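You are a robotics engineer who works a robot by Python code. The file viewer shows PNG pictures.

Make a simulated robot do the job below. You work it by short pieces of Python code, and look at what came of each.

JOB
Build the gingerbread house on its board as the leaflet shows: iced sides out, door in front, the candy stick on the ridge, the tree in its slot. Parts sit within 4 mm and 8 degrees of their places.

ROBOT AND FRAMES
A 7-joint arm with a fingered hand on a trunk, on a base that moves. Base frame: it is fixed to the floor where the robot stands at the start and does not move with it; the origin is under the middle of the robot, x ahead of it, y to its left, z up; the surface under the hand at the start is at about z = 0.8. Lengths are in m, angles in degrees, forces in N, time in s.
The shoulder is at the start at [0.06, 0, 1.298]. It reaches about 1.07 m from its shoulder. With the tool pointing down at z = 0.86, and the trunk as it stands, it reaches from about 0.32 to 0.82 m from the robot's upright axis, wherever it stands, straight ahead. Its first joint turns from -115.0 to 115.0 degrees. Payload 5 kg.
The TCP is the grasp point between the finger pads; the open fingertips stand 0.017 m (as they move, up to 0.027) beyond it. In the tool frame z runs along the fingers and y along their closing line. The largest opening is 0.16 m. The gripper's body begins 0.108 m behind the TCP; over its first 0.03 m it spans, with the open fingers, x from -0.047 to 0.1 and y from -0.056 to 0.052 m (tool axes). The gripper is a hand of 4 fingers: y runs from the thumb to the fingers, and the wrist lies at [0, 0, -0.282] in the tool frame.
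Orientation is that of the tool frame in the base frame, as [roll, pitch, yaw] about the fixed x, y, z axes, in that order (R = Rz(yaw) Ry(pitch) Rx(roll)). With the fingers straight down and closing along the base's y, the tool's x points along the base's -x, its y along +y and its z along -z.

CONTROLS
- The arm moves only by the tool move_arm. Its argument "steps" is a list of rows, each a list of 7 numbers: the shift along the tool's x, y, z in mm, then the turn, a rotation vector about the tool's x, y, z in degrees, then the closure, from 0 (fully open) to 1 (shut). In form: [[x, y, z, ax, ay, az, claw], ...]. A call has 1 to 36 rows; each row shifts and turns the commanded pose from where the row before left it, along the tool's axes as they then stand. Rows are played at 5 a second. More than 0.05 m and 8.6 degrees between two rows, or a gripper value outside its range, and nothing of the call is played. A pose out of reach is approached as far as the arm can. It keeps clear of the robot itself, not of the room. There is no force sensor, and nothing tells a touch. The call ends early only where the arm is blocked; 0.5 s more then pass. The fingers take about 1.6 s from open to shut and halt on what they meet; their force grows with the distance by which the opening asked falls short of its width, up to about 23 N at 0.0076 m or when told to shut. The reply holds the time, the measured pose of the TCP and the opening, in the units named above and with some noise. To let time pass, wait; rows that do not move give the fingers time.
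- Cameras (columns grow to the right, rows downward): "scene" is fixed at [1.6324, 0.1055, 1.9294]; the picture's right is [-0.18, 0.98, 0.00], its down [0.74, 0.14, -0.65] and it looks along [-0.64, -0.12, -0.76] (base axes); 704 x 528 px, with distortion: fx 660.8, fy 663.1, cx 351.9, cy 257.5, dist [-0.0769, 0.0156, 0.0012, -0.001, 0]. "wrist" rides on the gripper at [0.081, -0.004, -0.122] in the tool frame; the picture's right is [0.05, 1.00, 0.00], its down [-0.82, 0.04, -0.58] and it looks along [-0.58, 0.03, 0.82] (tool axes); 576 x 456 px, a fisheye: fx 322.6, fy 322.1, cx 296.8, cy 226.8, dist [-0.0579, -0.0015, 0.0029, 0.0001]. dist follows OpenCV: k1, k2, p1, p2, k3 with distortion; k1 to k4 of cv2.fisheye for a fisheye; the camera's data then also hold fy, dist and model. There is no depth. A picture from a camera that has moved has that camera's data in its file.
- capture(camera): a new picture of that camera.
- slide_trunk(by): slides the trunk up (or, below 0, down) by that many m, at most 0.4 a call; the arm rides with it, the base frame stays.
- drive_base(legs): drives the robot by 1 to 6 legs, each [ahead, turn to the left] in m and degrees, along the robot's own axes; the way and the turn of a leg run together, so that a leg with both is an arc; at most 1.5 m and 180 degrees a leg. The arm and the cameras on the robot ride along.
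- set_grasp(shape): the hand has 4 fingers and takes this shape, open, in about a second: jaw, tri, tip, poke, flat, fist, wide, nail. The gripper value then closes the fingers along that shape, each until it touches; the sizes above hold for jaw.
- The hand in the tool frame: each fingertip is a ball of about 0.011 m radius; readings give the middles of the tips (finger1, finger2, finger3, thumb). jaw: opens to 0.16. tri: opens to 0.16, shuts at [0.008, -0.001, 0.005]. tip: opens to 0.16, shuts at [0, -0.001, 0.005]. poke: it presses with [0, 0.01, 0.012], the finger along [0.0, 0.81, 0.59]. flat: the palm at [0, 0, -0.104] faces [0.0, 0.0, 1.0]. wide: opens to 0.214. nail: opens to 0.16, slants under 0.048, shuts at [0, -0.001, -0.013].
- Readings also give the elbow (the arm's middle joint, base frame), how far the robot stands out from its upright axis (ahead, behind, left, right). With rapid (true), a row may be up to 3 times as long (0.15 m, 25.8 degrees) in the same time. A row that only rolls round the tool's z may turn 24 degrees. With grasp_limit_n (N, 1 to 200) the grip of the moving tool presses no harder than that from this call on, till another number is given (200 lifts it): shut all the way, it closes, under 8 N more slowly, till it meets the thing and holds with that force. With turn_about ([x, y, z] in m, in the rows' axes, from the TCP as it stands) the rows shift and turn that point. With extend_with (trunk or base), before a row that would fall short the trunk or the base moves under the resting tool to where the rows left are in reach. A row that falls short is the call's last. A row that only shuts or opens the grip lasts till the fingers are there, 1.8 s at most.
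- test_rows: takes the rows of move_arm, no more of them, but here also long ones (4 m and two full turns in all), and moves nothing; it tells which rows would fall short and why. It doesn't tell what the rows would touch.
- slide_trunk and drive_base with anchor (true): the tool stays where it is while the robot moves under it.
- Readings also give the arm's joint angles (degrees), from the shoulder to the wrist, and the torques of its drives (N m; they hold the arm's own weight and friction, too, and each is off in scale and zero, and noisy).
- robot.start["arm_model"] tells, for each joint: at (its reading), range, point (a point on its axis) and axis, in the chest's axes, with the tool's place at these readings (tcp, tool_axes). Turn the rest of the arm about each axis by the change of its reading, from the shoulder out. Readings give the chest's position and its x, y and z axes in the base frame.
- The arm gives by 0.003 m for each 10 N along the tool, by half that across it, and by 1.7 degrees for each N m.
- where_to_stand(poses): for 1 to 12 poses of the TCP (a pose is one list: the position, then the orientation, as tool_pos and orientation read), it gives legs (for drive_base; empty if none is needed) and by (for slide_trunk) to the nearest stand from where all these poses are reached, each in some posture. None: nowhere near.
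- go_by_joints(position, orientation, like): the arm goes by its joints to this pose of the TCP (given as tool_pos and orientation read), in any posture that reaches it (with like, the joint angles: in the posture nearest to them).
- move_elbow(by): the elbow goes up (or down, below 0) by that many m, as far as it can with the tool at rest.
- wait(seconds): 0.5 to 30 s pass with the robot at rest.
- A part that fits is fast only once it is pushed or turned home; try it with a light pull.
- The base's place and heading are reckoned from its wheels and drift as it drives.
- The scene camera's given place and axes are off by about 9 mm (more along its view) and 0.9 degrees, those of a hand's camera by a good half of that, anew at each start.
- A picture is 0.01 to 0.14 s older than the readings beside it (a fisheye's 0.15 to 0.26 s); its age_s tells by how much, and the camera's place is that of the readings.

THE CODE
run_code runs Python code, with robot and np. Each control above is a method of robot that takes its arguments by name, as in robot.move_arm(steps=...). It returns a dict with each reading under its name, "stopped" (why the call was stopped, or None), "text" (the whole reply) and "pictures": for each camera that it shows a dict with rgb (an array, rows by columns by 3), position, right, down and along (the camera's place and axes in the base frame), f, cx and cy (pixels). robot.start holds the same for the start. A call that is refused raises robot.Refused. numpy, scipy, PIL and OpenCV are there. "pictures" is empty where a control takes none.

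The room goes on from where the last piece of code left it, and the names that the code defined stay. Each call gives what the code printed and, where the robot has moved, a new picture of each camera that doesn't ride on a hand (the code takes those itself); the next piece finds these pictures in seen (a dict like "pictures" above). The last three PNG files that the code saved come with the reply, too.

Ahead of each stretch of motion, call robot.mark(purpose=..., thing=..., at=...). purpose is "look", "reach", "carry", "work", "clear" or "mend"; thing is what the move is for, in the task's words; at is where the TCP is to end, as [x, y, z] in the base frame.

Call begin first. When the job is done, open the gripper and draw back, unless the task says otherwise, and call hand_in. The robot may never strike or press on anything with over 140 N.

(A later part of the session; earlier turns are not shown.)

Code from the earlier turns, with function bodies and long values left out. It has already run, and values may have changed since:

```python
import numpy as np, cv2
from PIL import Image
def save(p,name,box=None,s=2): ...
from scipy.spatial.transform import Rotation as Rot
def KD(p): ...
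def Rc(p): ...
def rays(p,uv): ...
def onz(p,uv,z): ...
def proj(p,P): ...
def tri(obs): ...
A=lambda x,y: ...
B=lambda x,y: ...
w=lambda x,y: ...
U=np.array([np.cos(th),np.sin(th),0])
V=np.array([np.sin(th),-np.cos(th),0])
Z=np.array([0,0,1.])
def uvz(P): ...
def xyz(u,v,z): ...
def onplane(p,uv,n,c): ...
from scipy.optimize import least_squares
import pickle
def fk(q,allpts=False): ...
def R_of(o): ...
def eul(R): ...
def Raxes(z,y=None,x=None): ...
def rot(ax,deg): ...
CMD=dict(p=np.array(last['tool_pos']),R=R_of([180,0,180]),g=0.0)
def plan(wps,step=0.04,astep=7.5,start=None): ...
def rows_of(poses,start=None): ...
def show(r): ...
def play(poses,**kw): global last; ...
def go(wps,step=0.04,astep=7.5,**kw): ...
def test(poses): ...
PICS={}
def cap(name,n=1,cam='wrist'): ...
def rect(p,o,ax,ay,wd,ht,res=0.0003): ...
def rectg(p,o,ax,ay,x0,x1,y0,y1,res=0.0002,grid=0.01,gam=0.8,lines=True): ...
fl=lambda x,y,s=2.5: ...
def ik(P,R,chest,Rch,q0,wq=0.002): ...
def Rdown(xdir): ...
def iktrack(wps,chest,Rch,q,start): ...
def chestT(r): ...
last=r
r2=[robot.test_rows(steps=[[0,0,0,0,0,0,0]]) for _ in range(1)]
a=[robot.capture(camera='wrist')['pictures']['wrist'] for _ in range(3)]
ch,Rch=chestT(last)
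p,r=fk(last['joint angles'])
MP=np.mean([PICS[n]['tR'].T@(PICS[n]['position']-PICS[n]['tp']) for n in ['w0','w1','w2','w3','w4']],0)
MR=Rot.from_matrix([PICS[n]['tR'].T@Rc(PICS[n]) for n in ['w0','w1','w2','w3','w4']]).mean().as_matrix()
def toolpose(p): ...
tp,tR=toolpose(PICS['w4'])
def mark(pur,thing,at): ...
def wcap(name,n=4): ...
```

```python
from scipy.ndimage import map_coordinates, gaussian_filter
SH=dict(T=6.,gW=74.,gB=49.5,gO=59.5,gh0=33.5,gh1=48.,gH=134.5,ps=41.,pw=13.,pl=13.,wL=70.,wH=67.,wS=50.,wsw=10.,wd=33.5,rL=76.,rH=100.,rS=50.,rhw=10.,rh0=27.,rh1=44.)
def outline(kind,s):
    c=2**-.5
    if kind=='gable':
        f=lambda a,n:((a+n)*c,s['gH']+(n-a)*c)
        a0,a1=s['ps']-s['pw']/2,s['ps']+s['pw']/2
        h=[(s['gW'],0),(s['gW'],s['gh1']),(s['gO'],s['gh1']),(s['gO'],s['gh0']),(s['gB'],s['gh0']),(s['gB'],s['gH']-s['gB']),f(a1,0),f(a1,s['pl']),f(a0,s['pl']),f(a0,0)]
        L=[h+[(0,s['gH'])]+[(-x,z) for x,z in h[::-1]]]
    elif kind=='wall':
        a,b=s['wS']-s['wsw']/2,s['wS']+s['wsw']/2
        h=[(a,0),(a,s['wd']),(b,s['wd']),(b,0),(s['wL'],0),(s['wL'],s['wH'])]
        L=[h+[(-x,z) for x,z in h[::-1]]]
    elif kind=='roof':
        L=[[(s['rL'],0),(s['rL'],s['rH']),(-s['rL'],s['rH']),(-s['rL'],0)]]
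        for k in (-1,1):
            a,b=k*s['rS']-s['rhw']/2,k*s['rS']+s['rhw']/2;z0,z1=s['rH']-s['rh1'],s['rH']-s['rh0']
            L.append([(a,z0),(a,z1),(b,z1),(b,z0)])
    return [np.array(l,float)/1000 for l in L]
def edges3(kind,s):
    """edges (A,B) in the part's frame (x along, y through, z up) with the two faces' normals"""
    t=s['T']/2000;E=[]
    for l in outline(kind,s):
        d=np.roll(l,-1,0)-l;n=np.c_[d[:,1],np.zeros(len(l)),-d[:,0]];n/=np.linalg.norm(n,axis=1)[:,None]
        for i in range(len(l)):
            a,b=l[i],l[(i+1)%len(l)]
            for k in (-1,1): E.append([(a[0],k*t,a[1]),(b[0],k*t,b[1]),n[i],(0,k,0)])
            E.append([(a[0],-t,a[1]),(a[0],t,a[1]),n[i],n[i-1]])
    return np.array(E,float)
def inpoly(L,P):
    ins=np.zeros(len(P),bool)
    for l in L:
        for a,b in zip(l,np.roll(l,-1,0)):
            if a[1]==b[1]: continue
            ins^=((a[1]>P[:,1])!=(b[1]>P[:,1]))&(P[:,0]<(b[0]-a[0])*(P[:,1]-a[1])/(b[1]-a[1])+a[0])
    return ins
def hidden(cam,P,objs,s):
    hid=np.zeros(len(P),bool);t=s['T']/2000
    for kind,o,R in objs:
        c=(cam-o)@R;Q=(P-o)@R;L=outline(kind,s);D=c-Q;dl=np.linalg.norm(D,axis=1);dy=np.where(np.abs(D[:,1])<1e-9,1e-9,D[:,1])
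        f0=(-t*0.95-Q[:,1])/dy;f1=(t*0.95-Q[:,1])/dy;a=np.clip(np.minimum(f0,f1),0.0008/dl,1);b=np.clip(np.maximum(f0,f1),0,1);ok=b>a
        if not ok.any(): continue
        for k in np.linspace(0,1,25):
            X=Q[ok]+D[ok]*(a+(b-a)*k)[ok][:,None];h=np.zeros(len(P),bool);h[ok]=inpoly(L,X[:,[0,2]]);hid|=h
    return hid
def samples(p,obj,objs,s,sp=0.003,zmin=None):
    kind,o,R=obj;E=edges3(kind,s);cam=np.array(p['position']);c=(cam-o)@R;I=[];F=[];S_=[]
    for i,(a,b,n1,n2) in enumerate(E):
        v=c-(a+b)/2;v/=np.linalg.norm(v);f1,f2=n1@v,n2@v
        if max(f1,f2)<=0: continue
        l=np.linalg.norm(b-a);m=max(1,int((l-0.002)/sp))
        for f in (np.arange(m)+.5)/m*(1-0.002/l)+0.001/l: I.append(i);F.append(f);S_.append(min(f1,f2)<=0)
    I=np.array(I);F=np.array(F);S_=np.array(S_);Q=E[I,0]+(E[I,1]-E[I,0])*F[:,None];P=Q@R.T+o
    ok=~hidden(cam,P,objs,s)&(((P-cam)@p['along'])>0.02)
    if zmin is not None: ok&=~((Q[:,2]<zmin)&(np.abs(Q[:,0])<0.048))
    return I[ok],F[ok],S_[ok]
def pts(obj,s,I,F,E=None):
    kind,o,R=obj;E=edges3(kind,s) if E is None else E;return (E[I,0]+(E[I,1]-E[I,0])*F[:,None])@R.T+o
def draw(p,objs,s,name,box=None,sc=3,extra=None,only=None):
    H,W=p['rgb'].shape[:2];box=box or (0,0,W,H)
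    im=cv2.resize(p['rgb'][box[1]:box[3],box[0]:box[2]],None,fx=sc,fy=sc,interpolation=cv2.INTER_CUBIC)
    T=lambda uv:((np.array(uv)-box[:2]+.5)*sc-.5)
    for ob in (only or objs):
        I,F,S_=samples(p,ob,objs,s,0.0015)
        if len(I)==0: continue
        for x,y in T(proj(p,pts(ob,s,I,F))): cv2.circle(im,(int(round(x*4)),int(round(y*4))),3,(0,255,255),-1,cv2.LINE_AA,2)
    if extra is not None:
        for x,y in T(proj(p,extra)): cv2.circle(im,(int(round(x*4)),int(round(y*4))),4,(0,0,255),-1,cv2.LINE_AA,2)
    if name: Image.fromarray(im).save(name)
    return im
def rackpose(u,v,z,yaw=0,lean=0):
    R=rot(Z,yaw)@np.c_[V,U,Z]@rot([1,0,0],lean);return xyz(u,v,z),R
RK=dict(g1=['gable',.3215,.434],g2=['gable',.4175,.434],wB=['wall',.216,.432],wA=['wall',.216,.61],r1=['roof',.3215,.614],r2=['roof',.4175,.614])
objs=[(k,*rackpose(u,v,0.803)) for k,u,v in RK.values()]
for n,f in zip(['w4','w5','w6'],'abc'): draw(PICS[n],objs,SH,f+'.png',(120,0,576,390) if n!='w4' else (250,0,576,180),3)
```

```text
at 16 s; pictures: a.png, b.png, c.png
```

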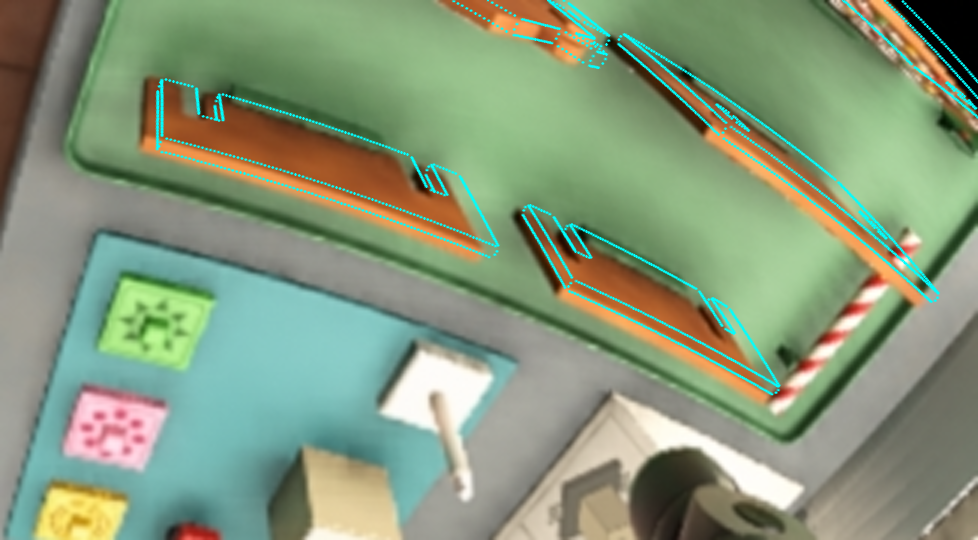

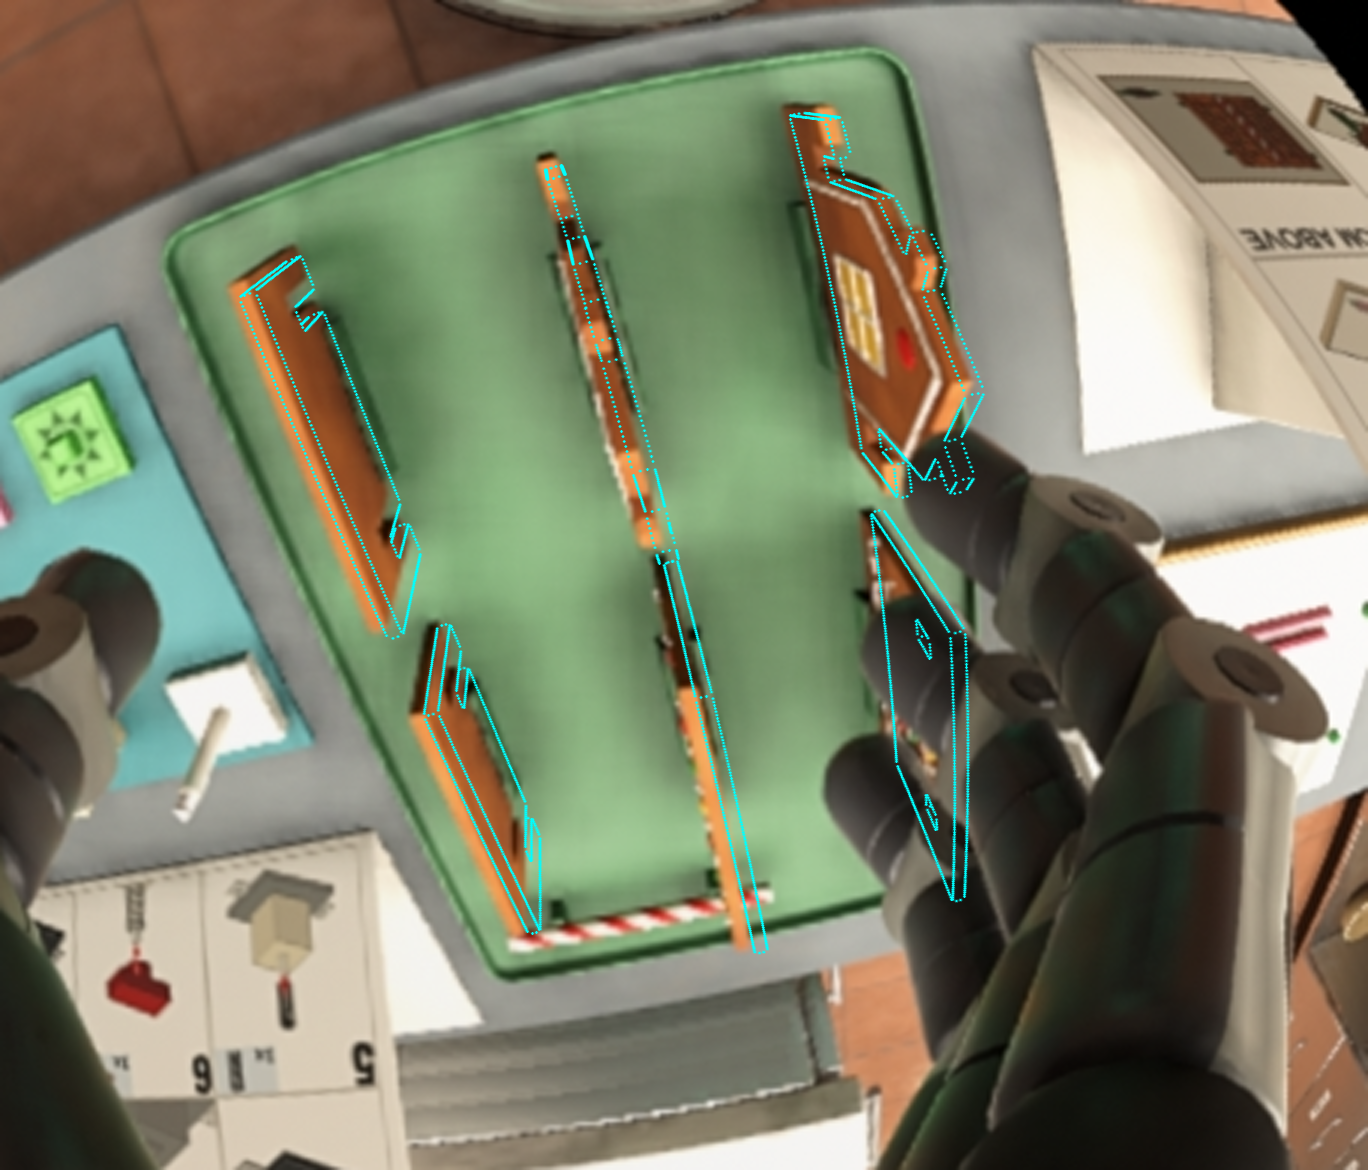

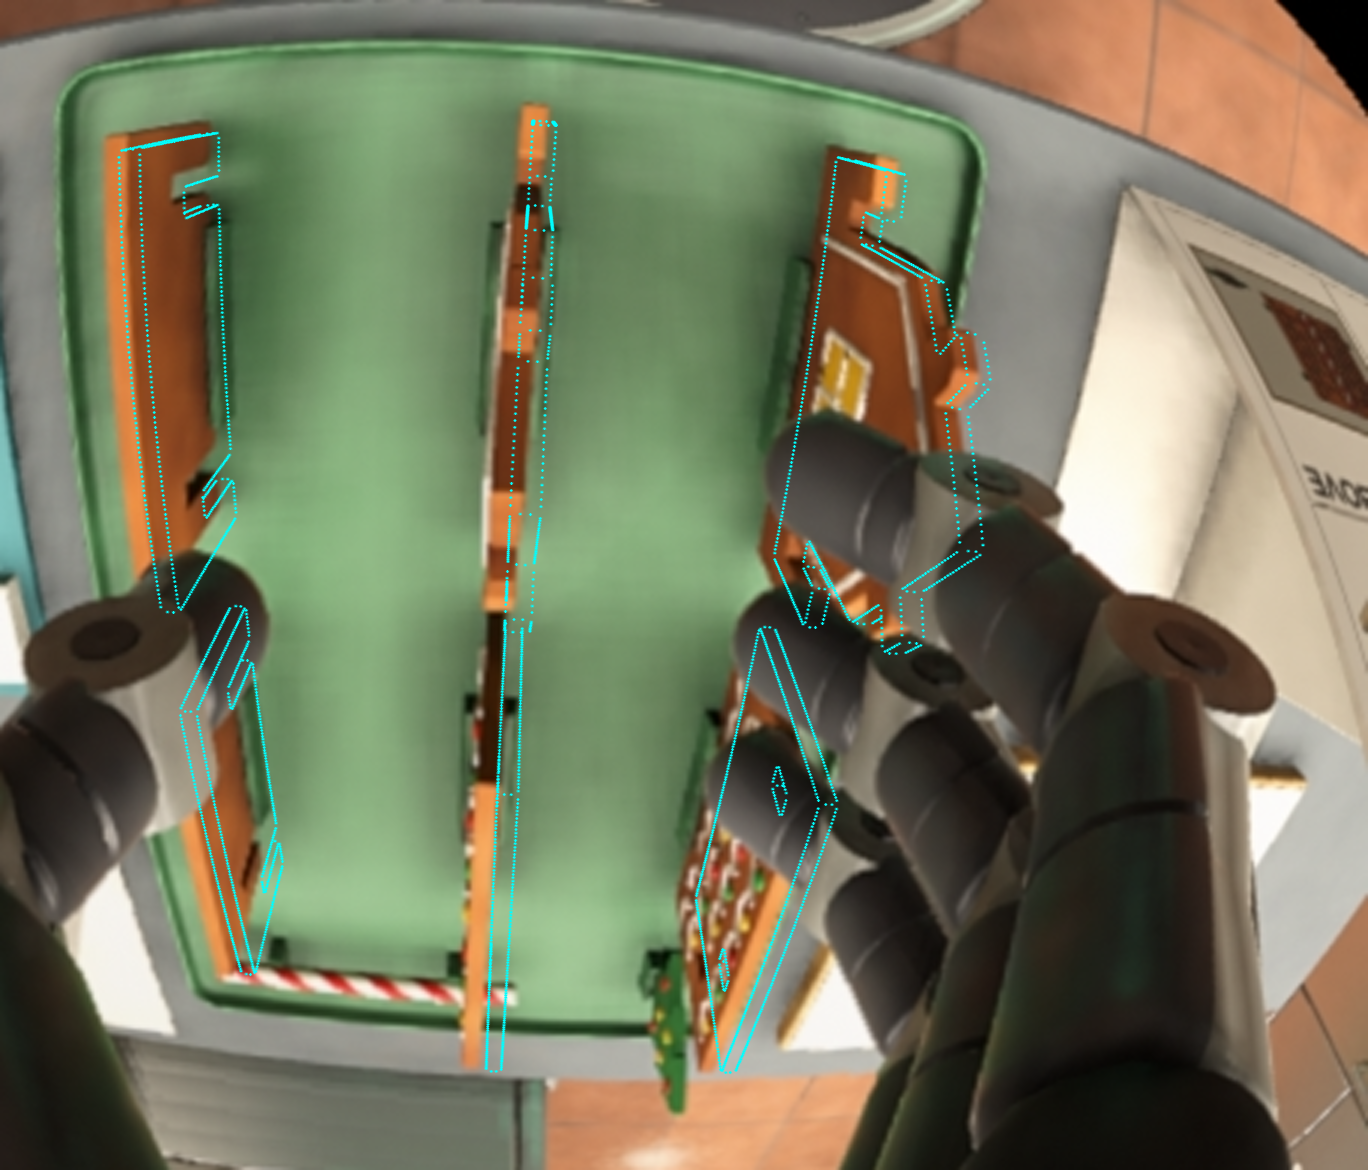

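```python
def ginger(c): return (c[...,0]>1.28*c[...,1]+3)&(c[...,0]>1.6*c[...,2])&(c[...,1]>0.22*c[...,0])
def search(p,P,P2,r,gate=ginger,minG=5):
    uv=proj(p,P);tg=proj(p,P2)-uv;ln=np.linalg.norm(tg,axis=1);tg/=ln[:,None]+1e-12;nm=np.c_[-tg[:,1],tg[:,0]]
    if 'f32' not in p: p['f32']=p['rgb'].astype(np.float32)
    ts=np.arange(-r-2,r+2.01,0.25);H,W=p['rgb'].shape[:2]
    prof=0
    for k in (-0.7,0,0.7):
        g=(uv[:,None]+ts[None,:,None]*nm[:,None]+k*tg[:,None]).astype(np.float32)
        prof=prof+np.stack([map_coordinates(p['f32'][...,c],[g[...,1],g[...,0]],order=1,mode='nearest') for c in range(3)],-1)/3
    G=np.zeros(prof.shape[:2]);G[:,2:-2]=np.linalg.norm(prof[:,4:]-prof[:,:-4],axis=2)
    G=gaussian_filter(G,(0,1.2))
    gg=gate(prof) if gate else np.ones(G.shape,bool);ok=np.zeros_like(gg);ok[:,6:-6]=gg[:,12:]|gg[:,:-12]
    pk=np.zeros_like(ok);pk[:,1:-1]=(G[:,1:-1]>=G[:,2:])&(G[:,1:-1]>G[:,:-2])
    sc=np.sqrt(G)*np.exp(-0.5*(ts/(0.7*r))**2)*(pk&ok&(np.abs(ts)<=r)&(G>minG))
    j=sc.argmax(1);i=np.arange(len(j));good=(sc[i,j]>0)&(uv[:,0]>4)&(uv[:,1]>4)&(uv[:,0]<W-5)&(uv[:,1]<H-5);j=np.clip(j,1,len(ts)-2)
    a,b,c=G[i,j-1],G[i,j],G[i,j+1];dt=0.25*0.5*(a-c)/(a-2*b+c-1e-9)
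    return uv+nm*(ts[j]+np.clip(dt,-.25,.25))[:,None],nm,good,np.clip(b/25,0.3,1)*np.clip(ln/(0.001*p['f']/np.linalg.norm(P-p['position'],axis=1))/0.5,0,1)
def withpose(p,pos,R):
    q=dict(p);q.update(position=np.array(pos),right=R[:,0],down=R[:,1],along=R[:,2]);return q
def rv(x): return Rot.from_rotvec(np.radians(x)).as_matrix()
def corr(p,mount,base=None):
    tp,tR=toolpose(p);pos=tp+tR@(MP+mount[:3]/1000);R=tR@rv(mount[3:6])@MR
    if base is not None:
        c=xyz(.3,.5,0);B=rot(Z,base[2]);pos=c+B@(pos-c)+xyz(base[0],base[1],0)/1000;R=B@R
    return withpose(p,pos,R)
def corrS(p,d):
    c=xyz(.5,.6,.83);D=rv(d[3:6]);return withpose(p,c+D@(np.array(p['position'])-c)+d[:3]/1000,D@Rc(p))
class Par:
    def __init__(s): s.x0=[];s.sig=[];s.ix={}
    def add(s,n,v,sig):
        v=np.atleast_1d(np.array(v,float));s.ix[n]=slice(len(s.x0),len(s.x0)+len(v));s.x0+=list(v);s.sig+=list(np.broadcast_to(sig,v.shape))
def solve(par,build,radii,x=None,sp=0.003,extra=None,verbose=True,fs=0.4):
    """build(x)->(list of (picture, objs, targets, zmin)), shape"""
    x0=np.array(par.x0);sig=np.array(par.sig);x=x0.copy() if x is None else x.copy()
    for r in radii:
        views,s=build(x);data=[]
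        for vi,(p,objs,tg,zm) in enumerate(views):
            for oi in tg:
                I,F,S_=samples(p,objs[oi],objs,s,sp,zm)
                if len(I)==0: continue
                E=edges3(objs[oi][0],s);P=pts(objs[oi],s,I,F,E);d=(E[I,1]-E[I,0])@objs[oi][2].T;d/=np.linalg.norm(d,axis=1)[:,None]
                m,nm,good,wt=search(p,P,P+0.001*d,r)
                if r>3.5: good&=S_
                if 'mask' in p:
                    uv=np.clip(np.round(m).astype(int),0,np.array(p['mask'].shape[::-1])-1);good&=~p['mask'][uv[:,1],uv[:,0]]
                if good.any(): data.append((vi,oi,I[good],F[good],m[good],nm[good],wt[good]*np.where(S_[good],1,0.6)))
        def f(x,split=False):
            views,s=build(x);E={k:edges3(k,s) for k in {views[d[0]][1][d[1]][0] for d in data}};out=[]
            for vi,oi,I,F,m,nm,wt in data:
                p,objs=views[vi][:2];e=((proj(p,pts(objs[oi],s,I,F,E[objs[oi][0]]))-m)*nm).sum(1)*wt
                k=max(fs,r/4);out.append(e if split else np.sign(e)*k*np.sqrt(np.log1p((e/k)**2)))
            if split: return out
            return np.concatenate(out+[(x-x0)/sig*0.6]+([extra(x)] if extra else []))
        res=least_squares(f,x,method='lm',max_nfev=8*len(x),x_scale=np.minimum(sig,1.0),diff_step=None);x=res.x
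    out=f(x,True)
    if verbose:
        for vi in sorted({d[0] for d in data}):
            e=np.concatenate([o for o,d in zip(out,data) if d[0]==vi]);print('view',vi,len(e),'med %.2f'%np.median(np.abs(e)),end='; ')
        print()
    sd=np.sqrt(np.diag(np.linalg.pinv(res.jac.T@res.jac)))*0.6
    return x,sd
par=Par();par.add('m',np.zeros(6),[5,5,5,.5,.5,.5]);par.add('S',np.r_[xyz(-4,-4,0),0,0,0],[10,10,10,1,1,1])
for n,(k,u,v) in RK.items(): par.add(n,[u*1000-4,v*1000-4,0,0],[5,5,1,.3])
par.add('z',803,4)
keys=list(SH);par.add('sh',[SH[k] for k in keys],1.5)
for n,g in [('w0',[-4,-4,0]),('w2',[-4,-4,0]),('w3',[-4,-4,0])]: par.add(n,g,[5,5,.7])
def build(x):
    g=lambda n:x[par.ix[n]];s=dict(zip(keys,g('sh')))
    objs=[(RK[n][0],*rackpose(g(n)[0]/1000,g(n)[1]/1000,g('z')[0]/1000,g(n)[2],g(n)[3])) for n in RK]
    vs=[corr(PICS[n],g('m')) for n in ('w4','w5','w6')]+[corrS(PICS['s0'],g('S'))]+[corr(PICS[n],g('m'),g(n)) for n in ('w0','w2','w3')]
    return [(p,objs,range(6),0.012) for p in vs],s
import time;t0=time.time()
x,sd=solve(par,build,[5,4,3,2,1.5],sp=0.004)
for n in par.ix: print(n,x[par.ix[n]].round(2),sd[par.ix[n]].round(2))
print(dict(zip(keys,x[par.ix['sh']].round(1))),time.time()-t0)
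vs,s=build(x)
draw(vs[2][0],vs[0][1],s,'a.png',(120,0,576,390),3);draw(vs[3][0],vs[0][1],s,'b.png',(240,150,440,300),6);draw(vs[6][0],vs[0][1],s,'c.png',(0,60,130,240),6)
```

```text
view 0 572 med 0.12; view 1 711 med 0.19; view 2 701 med 0.18; view 3 1044 med 0.09; view 4 430 med 0.18; view 5 919 med 0.18; view 6 651 med 0.16; 
m [-2.2   4.32 -9.48  0.01 -0.05  0.22] [0.31 0.29 0.86 0.04 0.04 0.08]
S [-1.74 -3.47 10.4  -0.2   0.29 -0.98] [2.31 0.62 2.01 0.09 0.1  0.11]
g1 [321.55 431.2   -1.35  -0.07] [0.43 0.27 0.11 0.08]
g2 [416.14 433.16  -1.25   0.01] [0.42 0.26 0.11 0.09]
wB [217.15 428.65  -1.42  -0.01] [0.5  0.33 0.11 0.13]
wA [212.98 607.66  -1.44   0.17] [0.73 0.56 0.11 0.13]
r1 [317.39 610.21  -1.34  -0.04] [0.67 0.53 0.1  0.09]
r2 [411.92 612.38  -1.27  -0.11] [0.65 0.55 0.11 0.12]
z [815.99] [1.08]
sh [  6.55  74.13  49.87  59.61  31.6   48.19 133.21  39.    14.32  11.91  69.19  68.79  49.72   9.42  34.77  75.07  98.85  49.69  10.93  29.    48.39] [0.05 0.17 0.15 0.24 0.61 0.33 0.35 0.21 0.33 0.19 0.15 0.25 0.15 0.23 0.47 0.22 0.29 0.24 0.4  0.5  0.58]
w0 [-2.87 -2.4  -0.23] [0.82 0.75 0.06]
w2 [-6.31  2.18 -0.71] [0.21 0.64 0.04]
w3 [-6.89  1.75 -0.15] [0.77 0.61 0.07]
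{'T': np.float64(6.5), 'gW': np.float64(74.1), 'gB': np.float64(49.9), 'gO': np.float64(59.6), 'gh0': np.float64(31.6), 'gh1': np.float64(48.2), 'gH': np.float64(133.2), 'ps': np.float64(39.0), 'pw': np.float64(14.3), 'pl': np.float64(11.9), 'wL': np.float64(69.2), 'wH': np.float64(68.8), 'wS': np.float64(49.7), 'wsw': np.float64(9.4), 'wd': np.float64(34.8), 'rL': np.float64(75.1), 'rH': np.float64(98.9), 'rS': np.float64(49.7), 'rhw': np.float64(10.9), 'rh0': np.float64(29.0), 'rh1': np.float64(48.4)} 79.41517734527588
at 16 s; pictures: a.png, b.png, c.png
```

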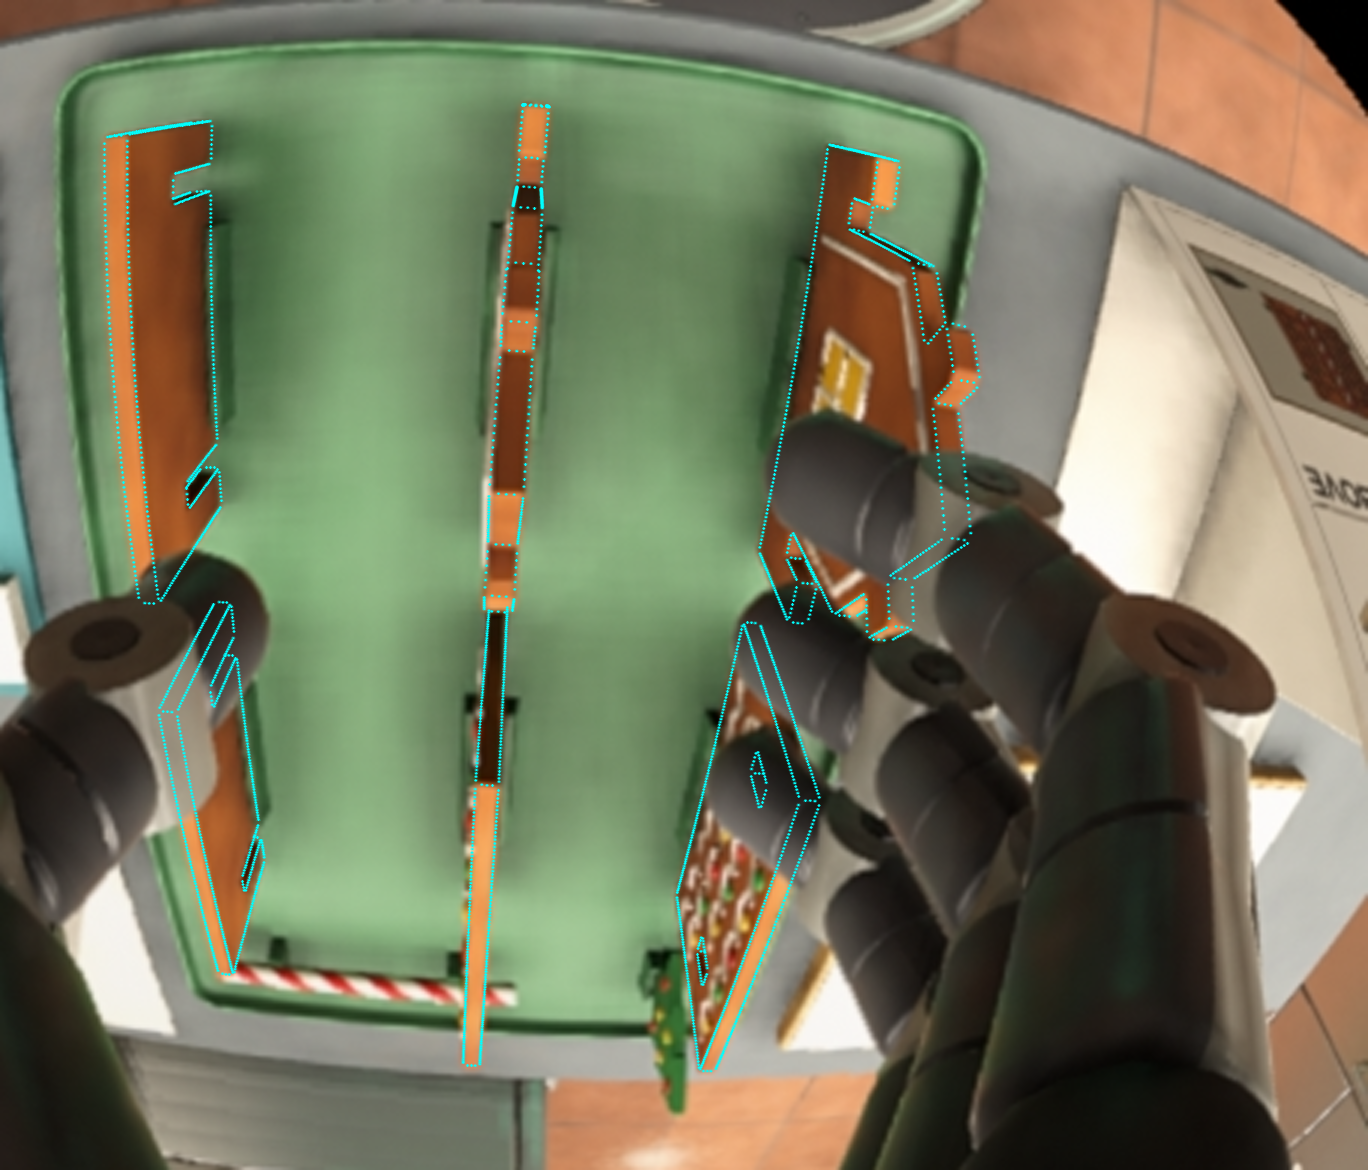

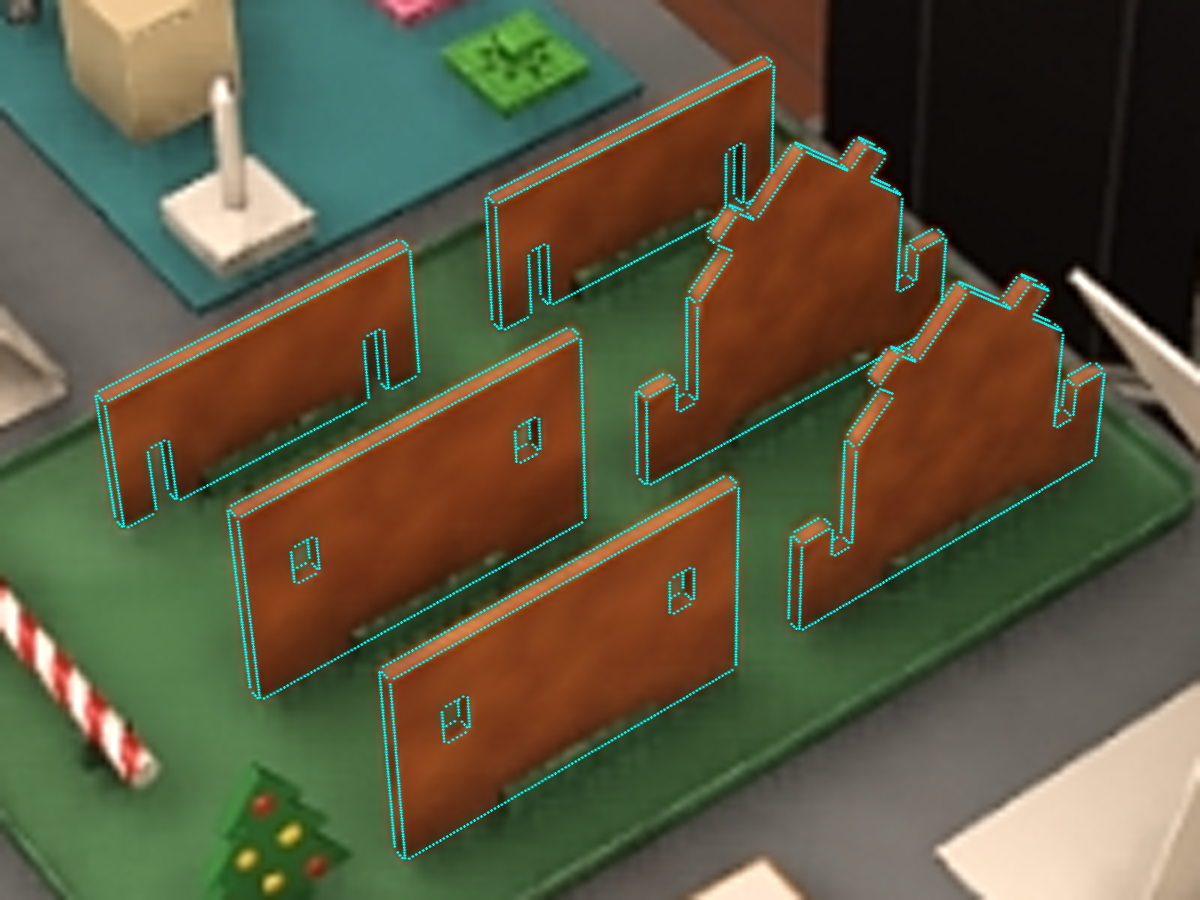

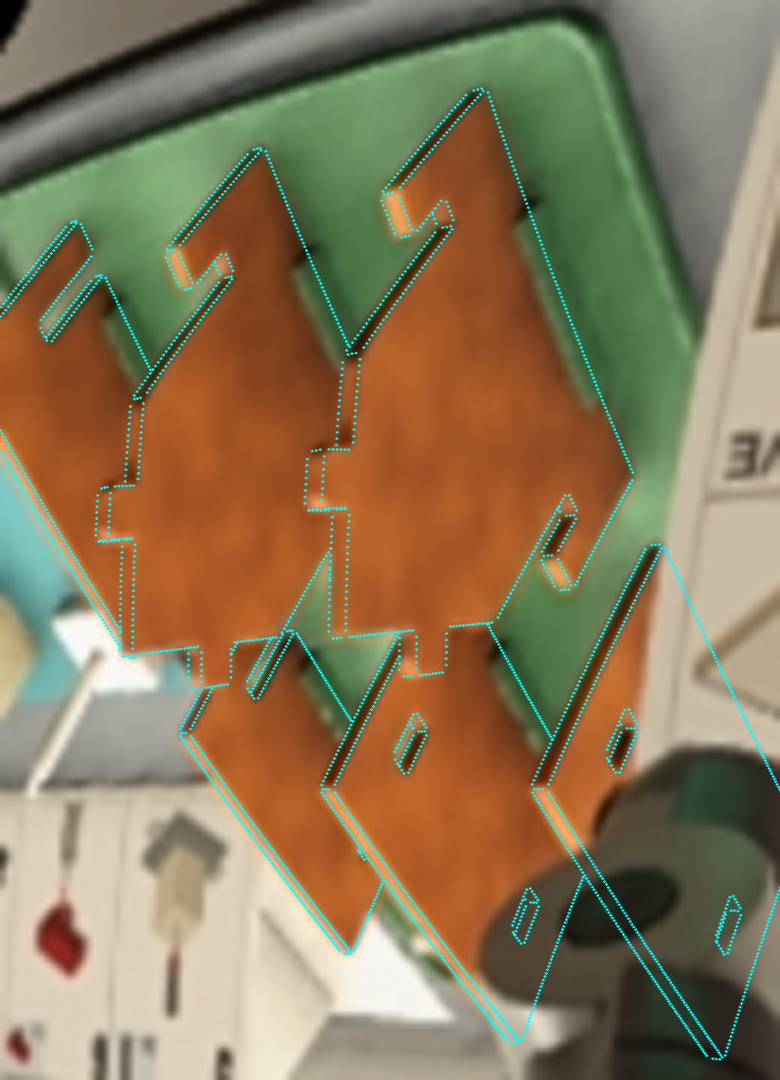

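```python
X1=x.copy();SH1=dict(s)
last=robot.wait(seconds=0.5);print(last['fingertips'],last['width']);wcap('w6b',6)
tipsO=np.array([[0.03,0.0902,0.0063],[0,0.0902,0.0063],[-0.03,0.0902,0.0063],[0,-0.0926,0.0045]])
def camtool(p,m): return withpose(p,MP+m[:3]/1000,rv(m[3:6])@MR)
def ballarc(pc,c,r,ang):
    d=c-pc['position'];L=np.linalg.norm(d);d=d/L;e1=np.array(pc['right'])-d*(d@pc['right']);e1/=np.linalg.norm(e1);e2=np.cross(d,e1)
    a=np.radians(np.array(ang,float));k=np.sqrt(1-(r/L)**2)
    return c-d*r*r/L+r*k*(np.cos(a)[:,None]*e1+np.sin(a)[:,None]*e2)
ims=[]
for n,tips in [('w4',tipsO),('w6b',np.array(last['fingertips']))]:
  for m,col in [(np.zeros(6),(255,0,0))]:
    p=PICS[n];im=cv2.resize(p['rgb'][130:300],None,fx=3,fy=3,interpolation=cv2.INTER_CUBIC);im=(255*(im/255.)**0.6).astype(np.uint8)
    for m,col in [(np.zeros(6),(255,0,0)),(X1[:6],(0,255,255))]:
        pc=camtool(p,m)
        for c in tips:
            for a,b in (proj(pc,ballarc(pc,c,0.011,np.arange(0,360,6)))-[0,130]+.5)*3-.5: cv2.circle(im,(int(round(a)),int(round(b))),1,col,-1)
    ims.append(im)
Image.fromarray(np.vstack(ims)).save('a.png')
```

```text
[[0.0305, 0.0394, 0.0059], [0.0, 0.0406, 0.0065], [-0.0313, 0.0387, 0.006], [0.0001, -0.0425, 0.0037]] 0.0589
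w6b tool [0.3224 0.4346 0.9862] minus cmd mm [0.3997 0.6179 1.1646] deg [-0.0523 -0.2592  0.1262]
at 17 s; pictures: scene, a.png
```

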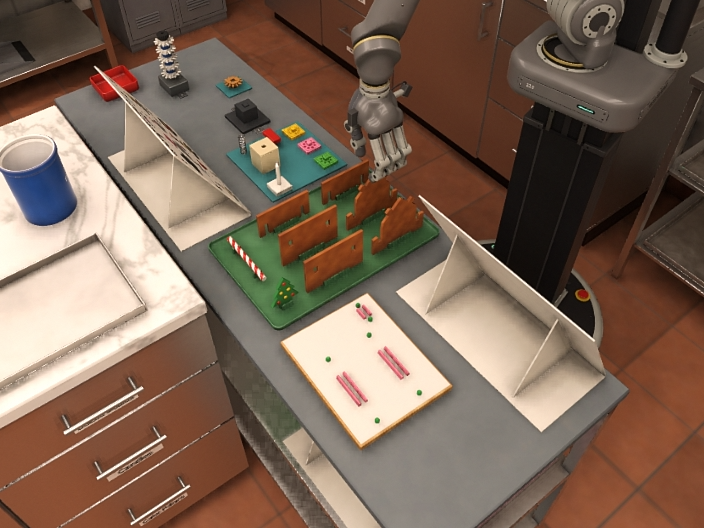

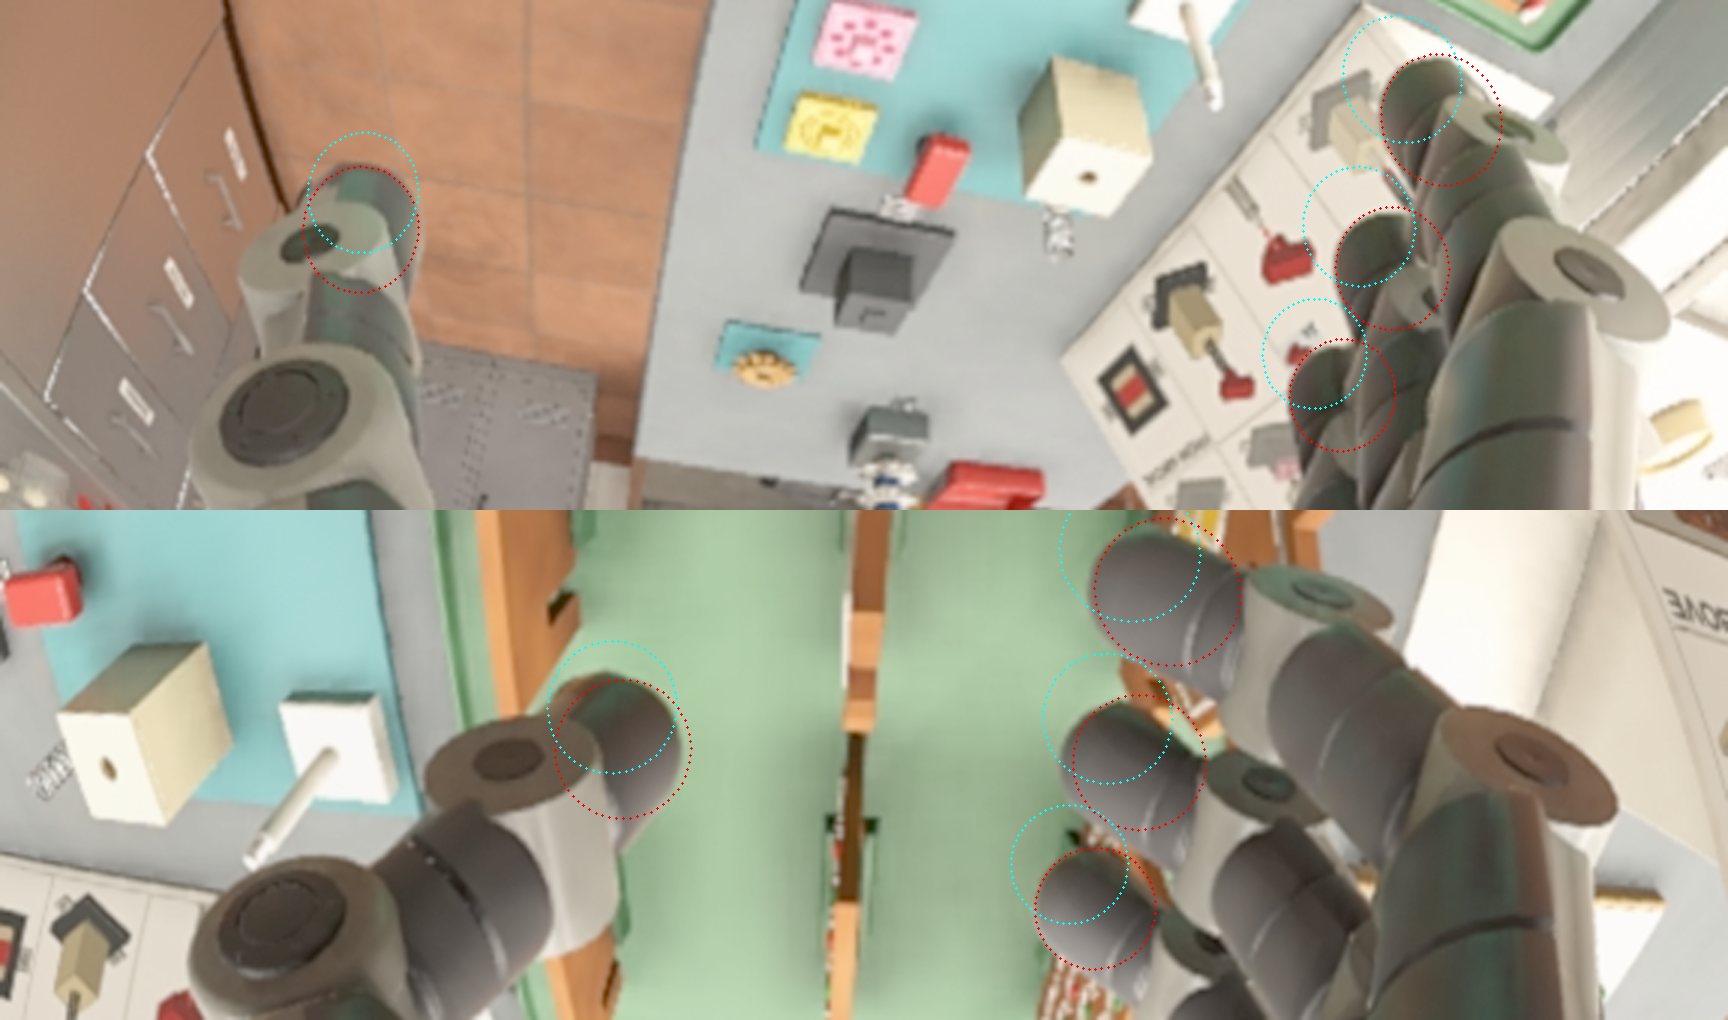

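```python
tips6=np.array([[0.03,0.0396,0.0062],[0,0.0396,0.0062],[-0.03,0.0396,0.0062],[0,-0.0425,0.004]])
TIPC=np.vstack([tipsO,tips6]);TIPUV=proj(camtool(PICS['w4'],np.zeros(6)),TIPC)+np.array([[0,0],[0,1],[0,1],[1,0],[-1.5,0],[-2,1],[-1.5,0],[-2.5,-1.5]])
def jig(p,d):
    tp,_=toolpose(p);D=rv(d[3:6]);return withpose(p,tp+D@(np.array(p['position'])-tp)+d[:3]/1000,D@Rc(p))
SH={k:float(v) for k,v in SH1.items()}
par=Par();par.add('m',np.zeros(6),[4,4,4,.5,.5,.5]);par.add('S',np.r_[xyz(-4,-4,0),0,0,0],[10,10,10,1,1,1])
RK=dict(g1=['gable',.318,.4312],g2=['gable',.4126,.433],wB=['wall',.2136,.4286],wA=['wall',.2095,.6076],r1=['roof',.3139,.6102],r2=['roof',.4084,.6124])
for n,(k,u,v) in RK.items(): par.add(n,[u*1000,v*1000,-1.3],[5,5,1])
par.add('z',805,5)
keys=list(SH);par.add('sh',[SH[k] for k in keys],1.5)
for n in ('w4','w5','w6b'): par.add(n,np.zeros(6),[.4,.4,.4,.12,.12,.12])
for n in ('w2','w3'): par.add(n,np.r_[xyz(-6,0,0),0,0,0],[5,5,.5,.12,.12,.7])
def build(x):
    g=lambda n:x[par.ix[n]];s=dict(zip(keys,g('sh')))
    objs=[(RK[n][0],*rackpose(g(n)[0]/1000,g(n)[1]/1000,g('z')[0]/1000,g(n)[2],0)) for n in RK]
    vs=[jig(corr(PICS[n],g('m')),g(n)) for n in ('w4','w5','w6b','w2','w3')]+[corrS(PICS['s0'],g('S'))]
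    return [(p,objs,range(6),0.012) for p in vs],s
extra=lambda x:(proj(camtool(PICS['w4'],x[:6]),TIPC)-TIPUV).ravel()/1.5*0.6
t0=time.time()
x,sd=solve(par,build,[6,4,3,2,1.5],sp=0.005,extra=extra)
for n in par.ix: print(n,x[par.ix[n]].round(2),sd[par.ix[n]].round(2))
print({k:round(float(v),1) for k,v in zip(keys,x[par.ix['sh']])},time.time()-t0);print(extra(x)/0.4)
X2=x.copy();PAR2=par
```

```text
view 0 455 med 0.13; view 1 575 med 0.12; view 2 550 med 0.13; view 3 728 med 0.19; view 4 521 med 0.15; view 5 829 med 0.10; 
m [-0.27  1.49  0.78  0.07  0.01  0.2 ] [0.39 0.43 0.49 0.08 0.08 0.15]
S [-1.11 -3.97  3.22 -0.16  0.2  -1.03] [3.76 0.92 2.75 0.1  0.13 0.17]
g1 [318.83 429.22  -1.41] [0.36 0.5  0.17]
g2 [413.57 431.32  -1.29] [0.46 0.54 0.17]
wB [214.12 426.56  -1.48] [0.54 0.58 0.17]
wA [209.5  606.38  -1.46] [0.75 1.02 0.17]
r1 [314.47 608.85  -1.39] [0.66 0.96 0.16]
r2 [409.24 611.1   -1.34] [0.73 0.99 0.18]
z [804.69] [1.22]
sh [  6.57  74.32  50.04  60.03  31.2   48.23 133.39  39.    14.72  12.12  69.44  68.77  50.4    8.64  34.87  75.36  99.1   49.81  11.01  29.54  48.98] [0.06 0.27 0.21 0.3  0.64 0.4  0.49 0.26 0.38 0.25 0.25 0.36 0.25 0.37 0.57 0.3  0.42 0.38 0.64 0.81 0.82]
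w4 [ 0.01 -0.32 -0.06 -0.06 -0.06 -0.04] [0.35 0.36 0.33 0.09 0.09 0.08]
w5 [ 0.16 -0.35  0.16 -0.14  0.01 -0.12] [0.3  0.29 0.28 0.08 0.08 0.07]
w6b [-0.15  0.58 -0.02  0.15 -0.02  0.14] [0.3  0.31 0.3  0.08 0.08 0.07]
w2 [-3.88 -0.79 -0.04  0.03  0.07 -0.74] [0.85 0.6  0.38 0.08 0.08 0.08]
w3 [-3.76 -2.63 -0.09  0.   -0.01 -0.21] [1.45 1.75 0.45 0.08 0.09 0.11]
{'T': 6.6, 'gW': 74.3, 'gB': 50.0, 'gO': 60.0, 'gh0': 31.2, 'gh1': 48.2, 'gH': 133.4, 'ps': 39.0, 'pw': 14.7, 'pl': 12.1, 'wL': 69.4, 'wH': 68.8, 'wS': 50.4, 'wsw': 8.6, 'wd': 34.9, 'rL': 75.4, 'rH': 99.1, 'rS': 49.8, 'rhw': 11.0, 'rh0': 29.5, 'rh1': 49.0} 72.01125621795654
[-0.6459 -0.5205 -0.5788 -1.059  -0.522  -0.7436 -3.0975  0.7238 -0.3251 -0.3377  0.4464 -0.8706  0.2002  0.4195  0.0178  2.0323]
at 17 s; pictures: none, as the robot has not moved
```

```python
MOUNT=X2[:6].copy();SH={k:float(v) for k,v in zip(keys,X2[PAR2.ix['sh']])};SCN=X2[PAR2.ix['S']].copy()
w25=lambda x,y:((x+.5)/2.5-.5,(y+.5)/2.5-.5)
pc=camtool(PICS['w6'],MOUNT);ex=np.array([1.,0,0])
print('finger joints 60mm open',onplane(pc,[w25(1125,398),w25(1295,542),w25(1183,420),w25(1362,580)],ex,0.042))
print('thumb joints',onplane(pc,[w25(388,533),w25(222,672),w25(140,700)],ex,0.013))
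print('finger joints open',onplane(pc,[w25(1256,432),w25(1322,552)],ex,0.042))
print('thumb joints open',onplane(pc,[w25(258,527),w25(238,668)],ex,0.013))
pickle.dump(PICS,open('pics.pkl','wb'))
```

```text
finger joints 60mm open [[ 0.042   0.0571 -0.0181]
 [ 0.042   0.0652 -0.0568]
 [ 0.042   0.0652 -0.0237]
 [ 0.042   0.0726 -0.0641]]
thumb joints [[ 0.013  -0.0571 -0.0197]
 [ 0.013  -0.0713 -0.0555]
 [ 0.013  -0.0834 -0.0634]]
finger joints open [[ 0.042   0.0805 -0.0237]
 [ 0.042   0.069  -0.0585]]
thumb joints open [[ 0.013  -0.0848 -0.019 ]
 [ 0.013  -0.0689 -0.0543]]
at 17 s; pictures: none, as the robot has not moved
```

```python
def gp(n): return X2[PAR2.ix[n]]
Rg=rot(Z,-1.4)@Rdown(-V);pg=xyz(.3188,.4292,0.898)+0.001*Rg[:,1]
mark('reach','door gable',pg)
go([(pg+0.04*Z,Rg,0.75,0.025),(pg+0.008*Z,Rg,0.8,0.02),(pg,Rg,0.8),(None,None,1.0)],grasp_limit_n=12)
print(last['fingertips'])
wcap('w7');save(PICS['w7'],'a.png',None,2.5)
```

```text
t 20.0 pos [0.5321, -0.0488, 0.8978] uvz [0.3193 0.4285 0.8978] ori [-179.8, -0.1, 137.0] w 0.0058 stopped None
  q [38.8, 43.1, 0.8, 123.6, -7.1, 15.4, -115.3] tq [0.61, -21.99, -0.39, -4.53, 0.22, 0.01, 0.16]
  err mm [-0.9238  0.0985 -0.2   ] deg [-0.0775  0.2098  0.3302]
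[[0.0301, 0.0117, 0.0061], [0.0006, 0.0122, 0.0055], [-0.0303, 0.0123, 0.0062], [-0.0003, -0.0137, 0.0031]]
w7 tool [0.3191 0.4293 0.8991] minus cmd mm [-0.652   0.124   1.1041] deg [-0.0021 -0.2056  0.1013]
at 20 s; pictures: scene, a.png
```

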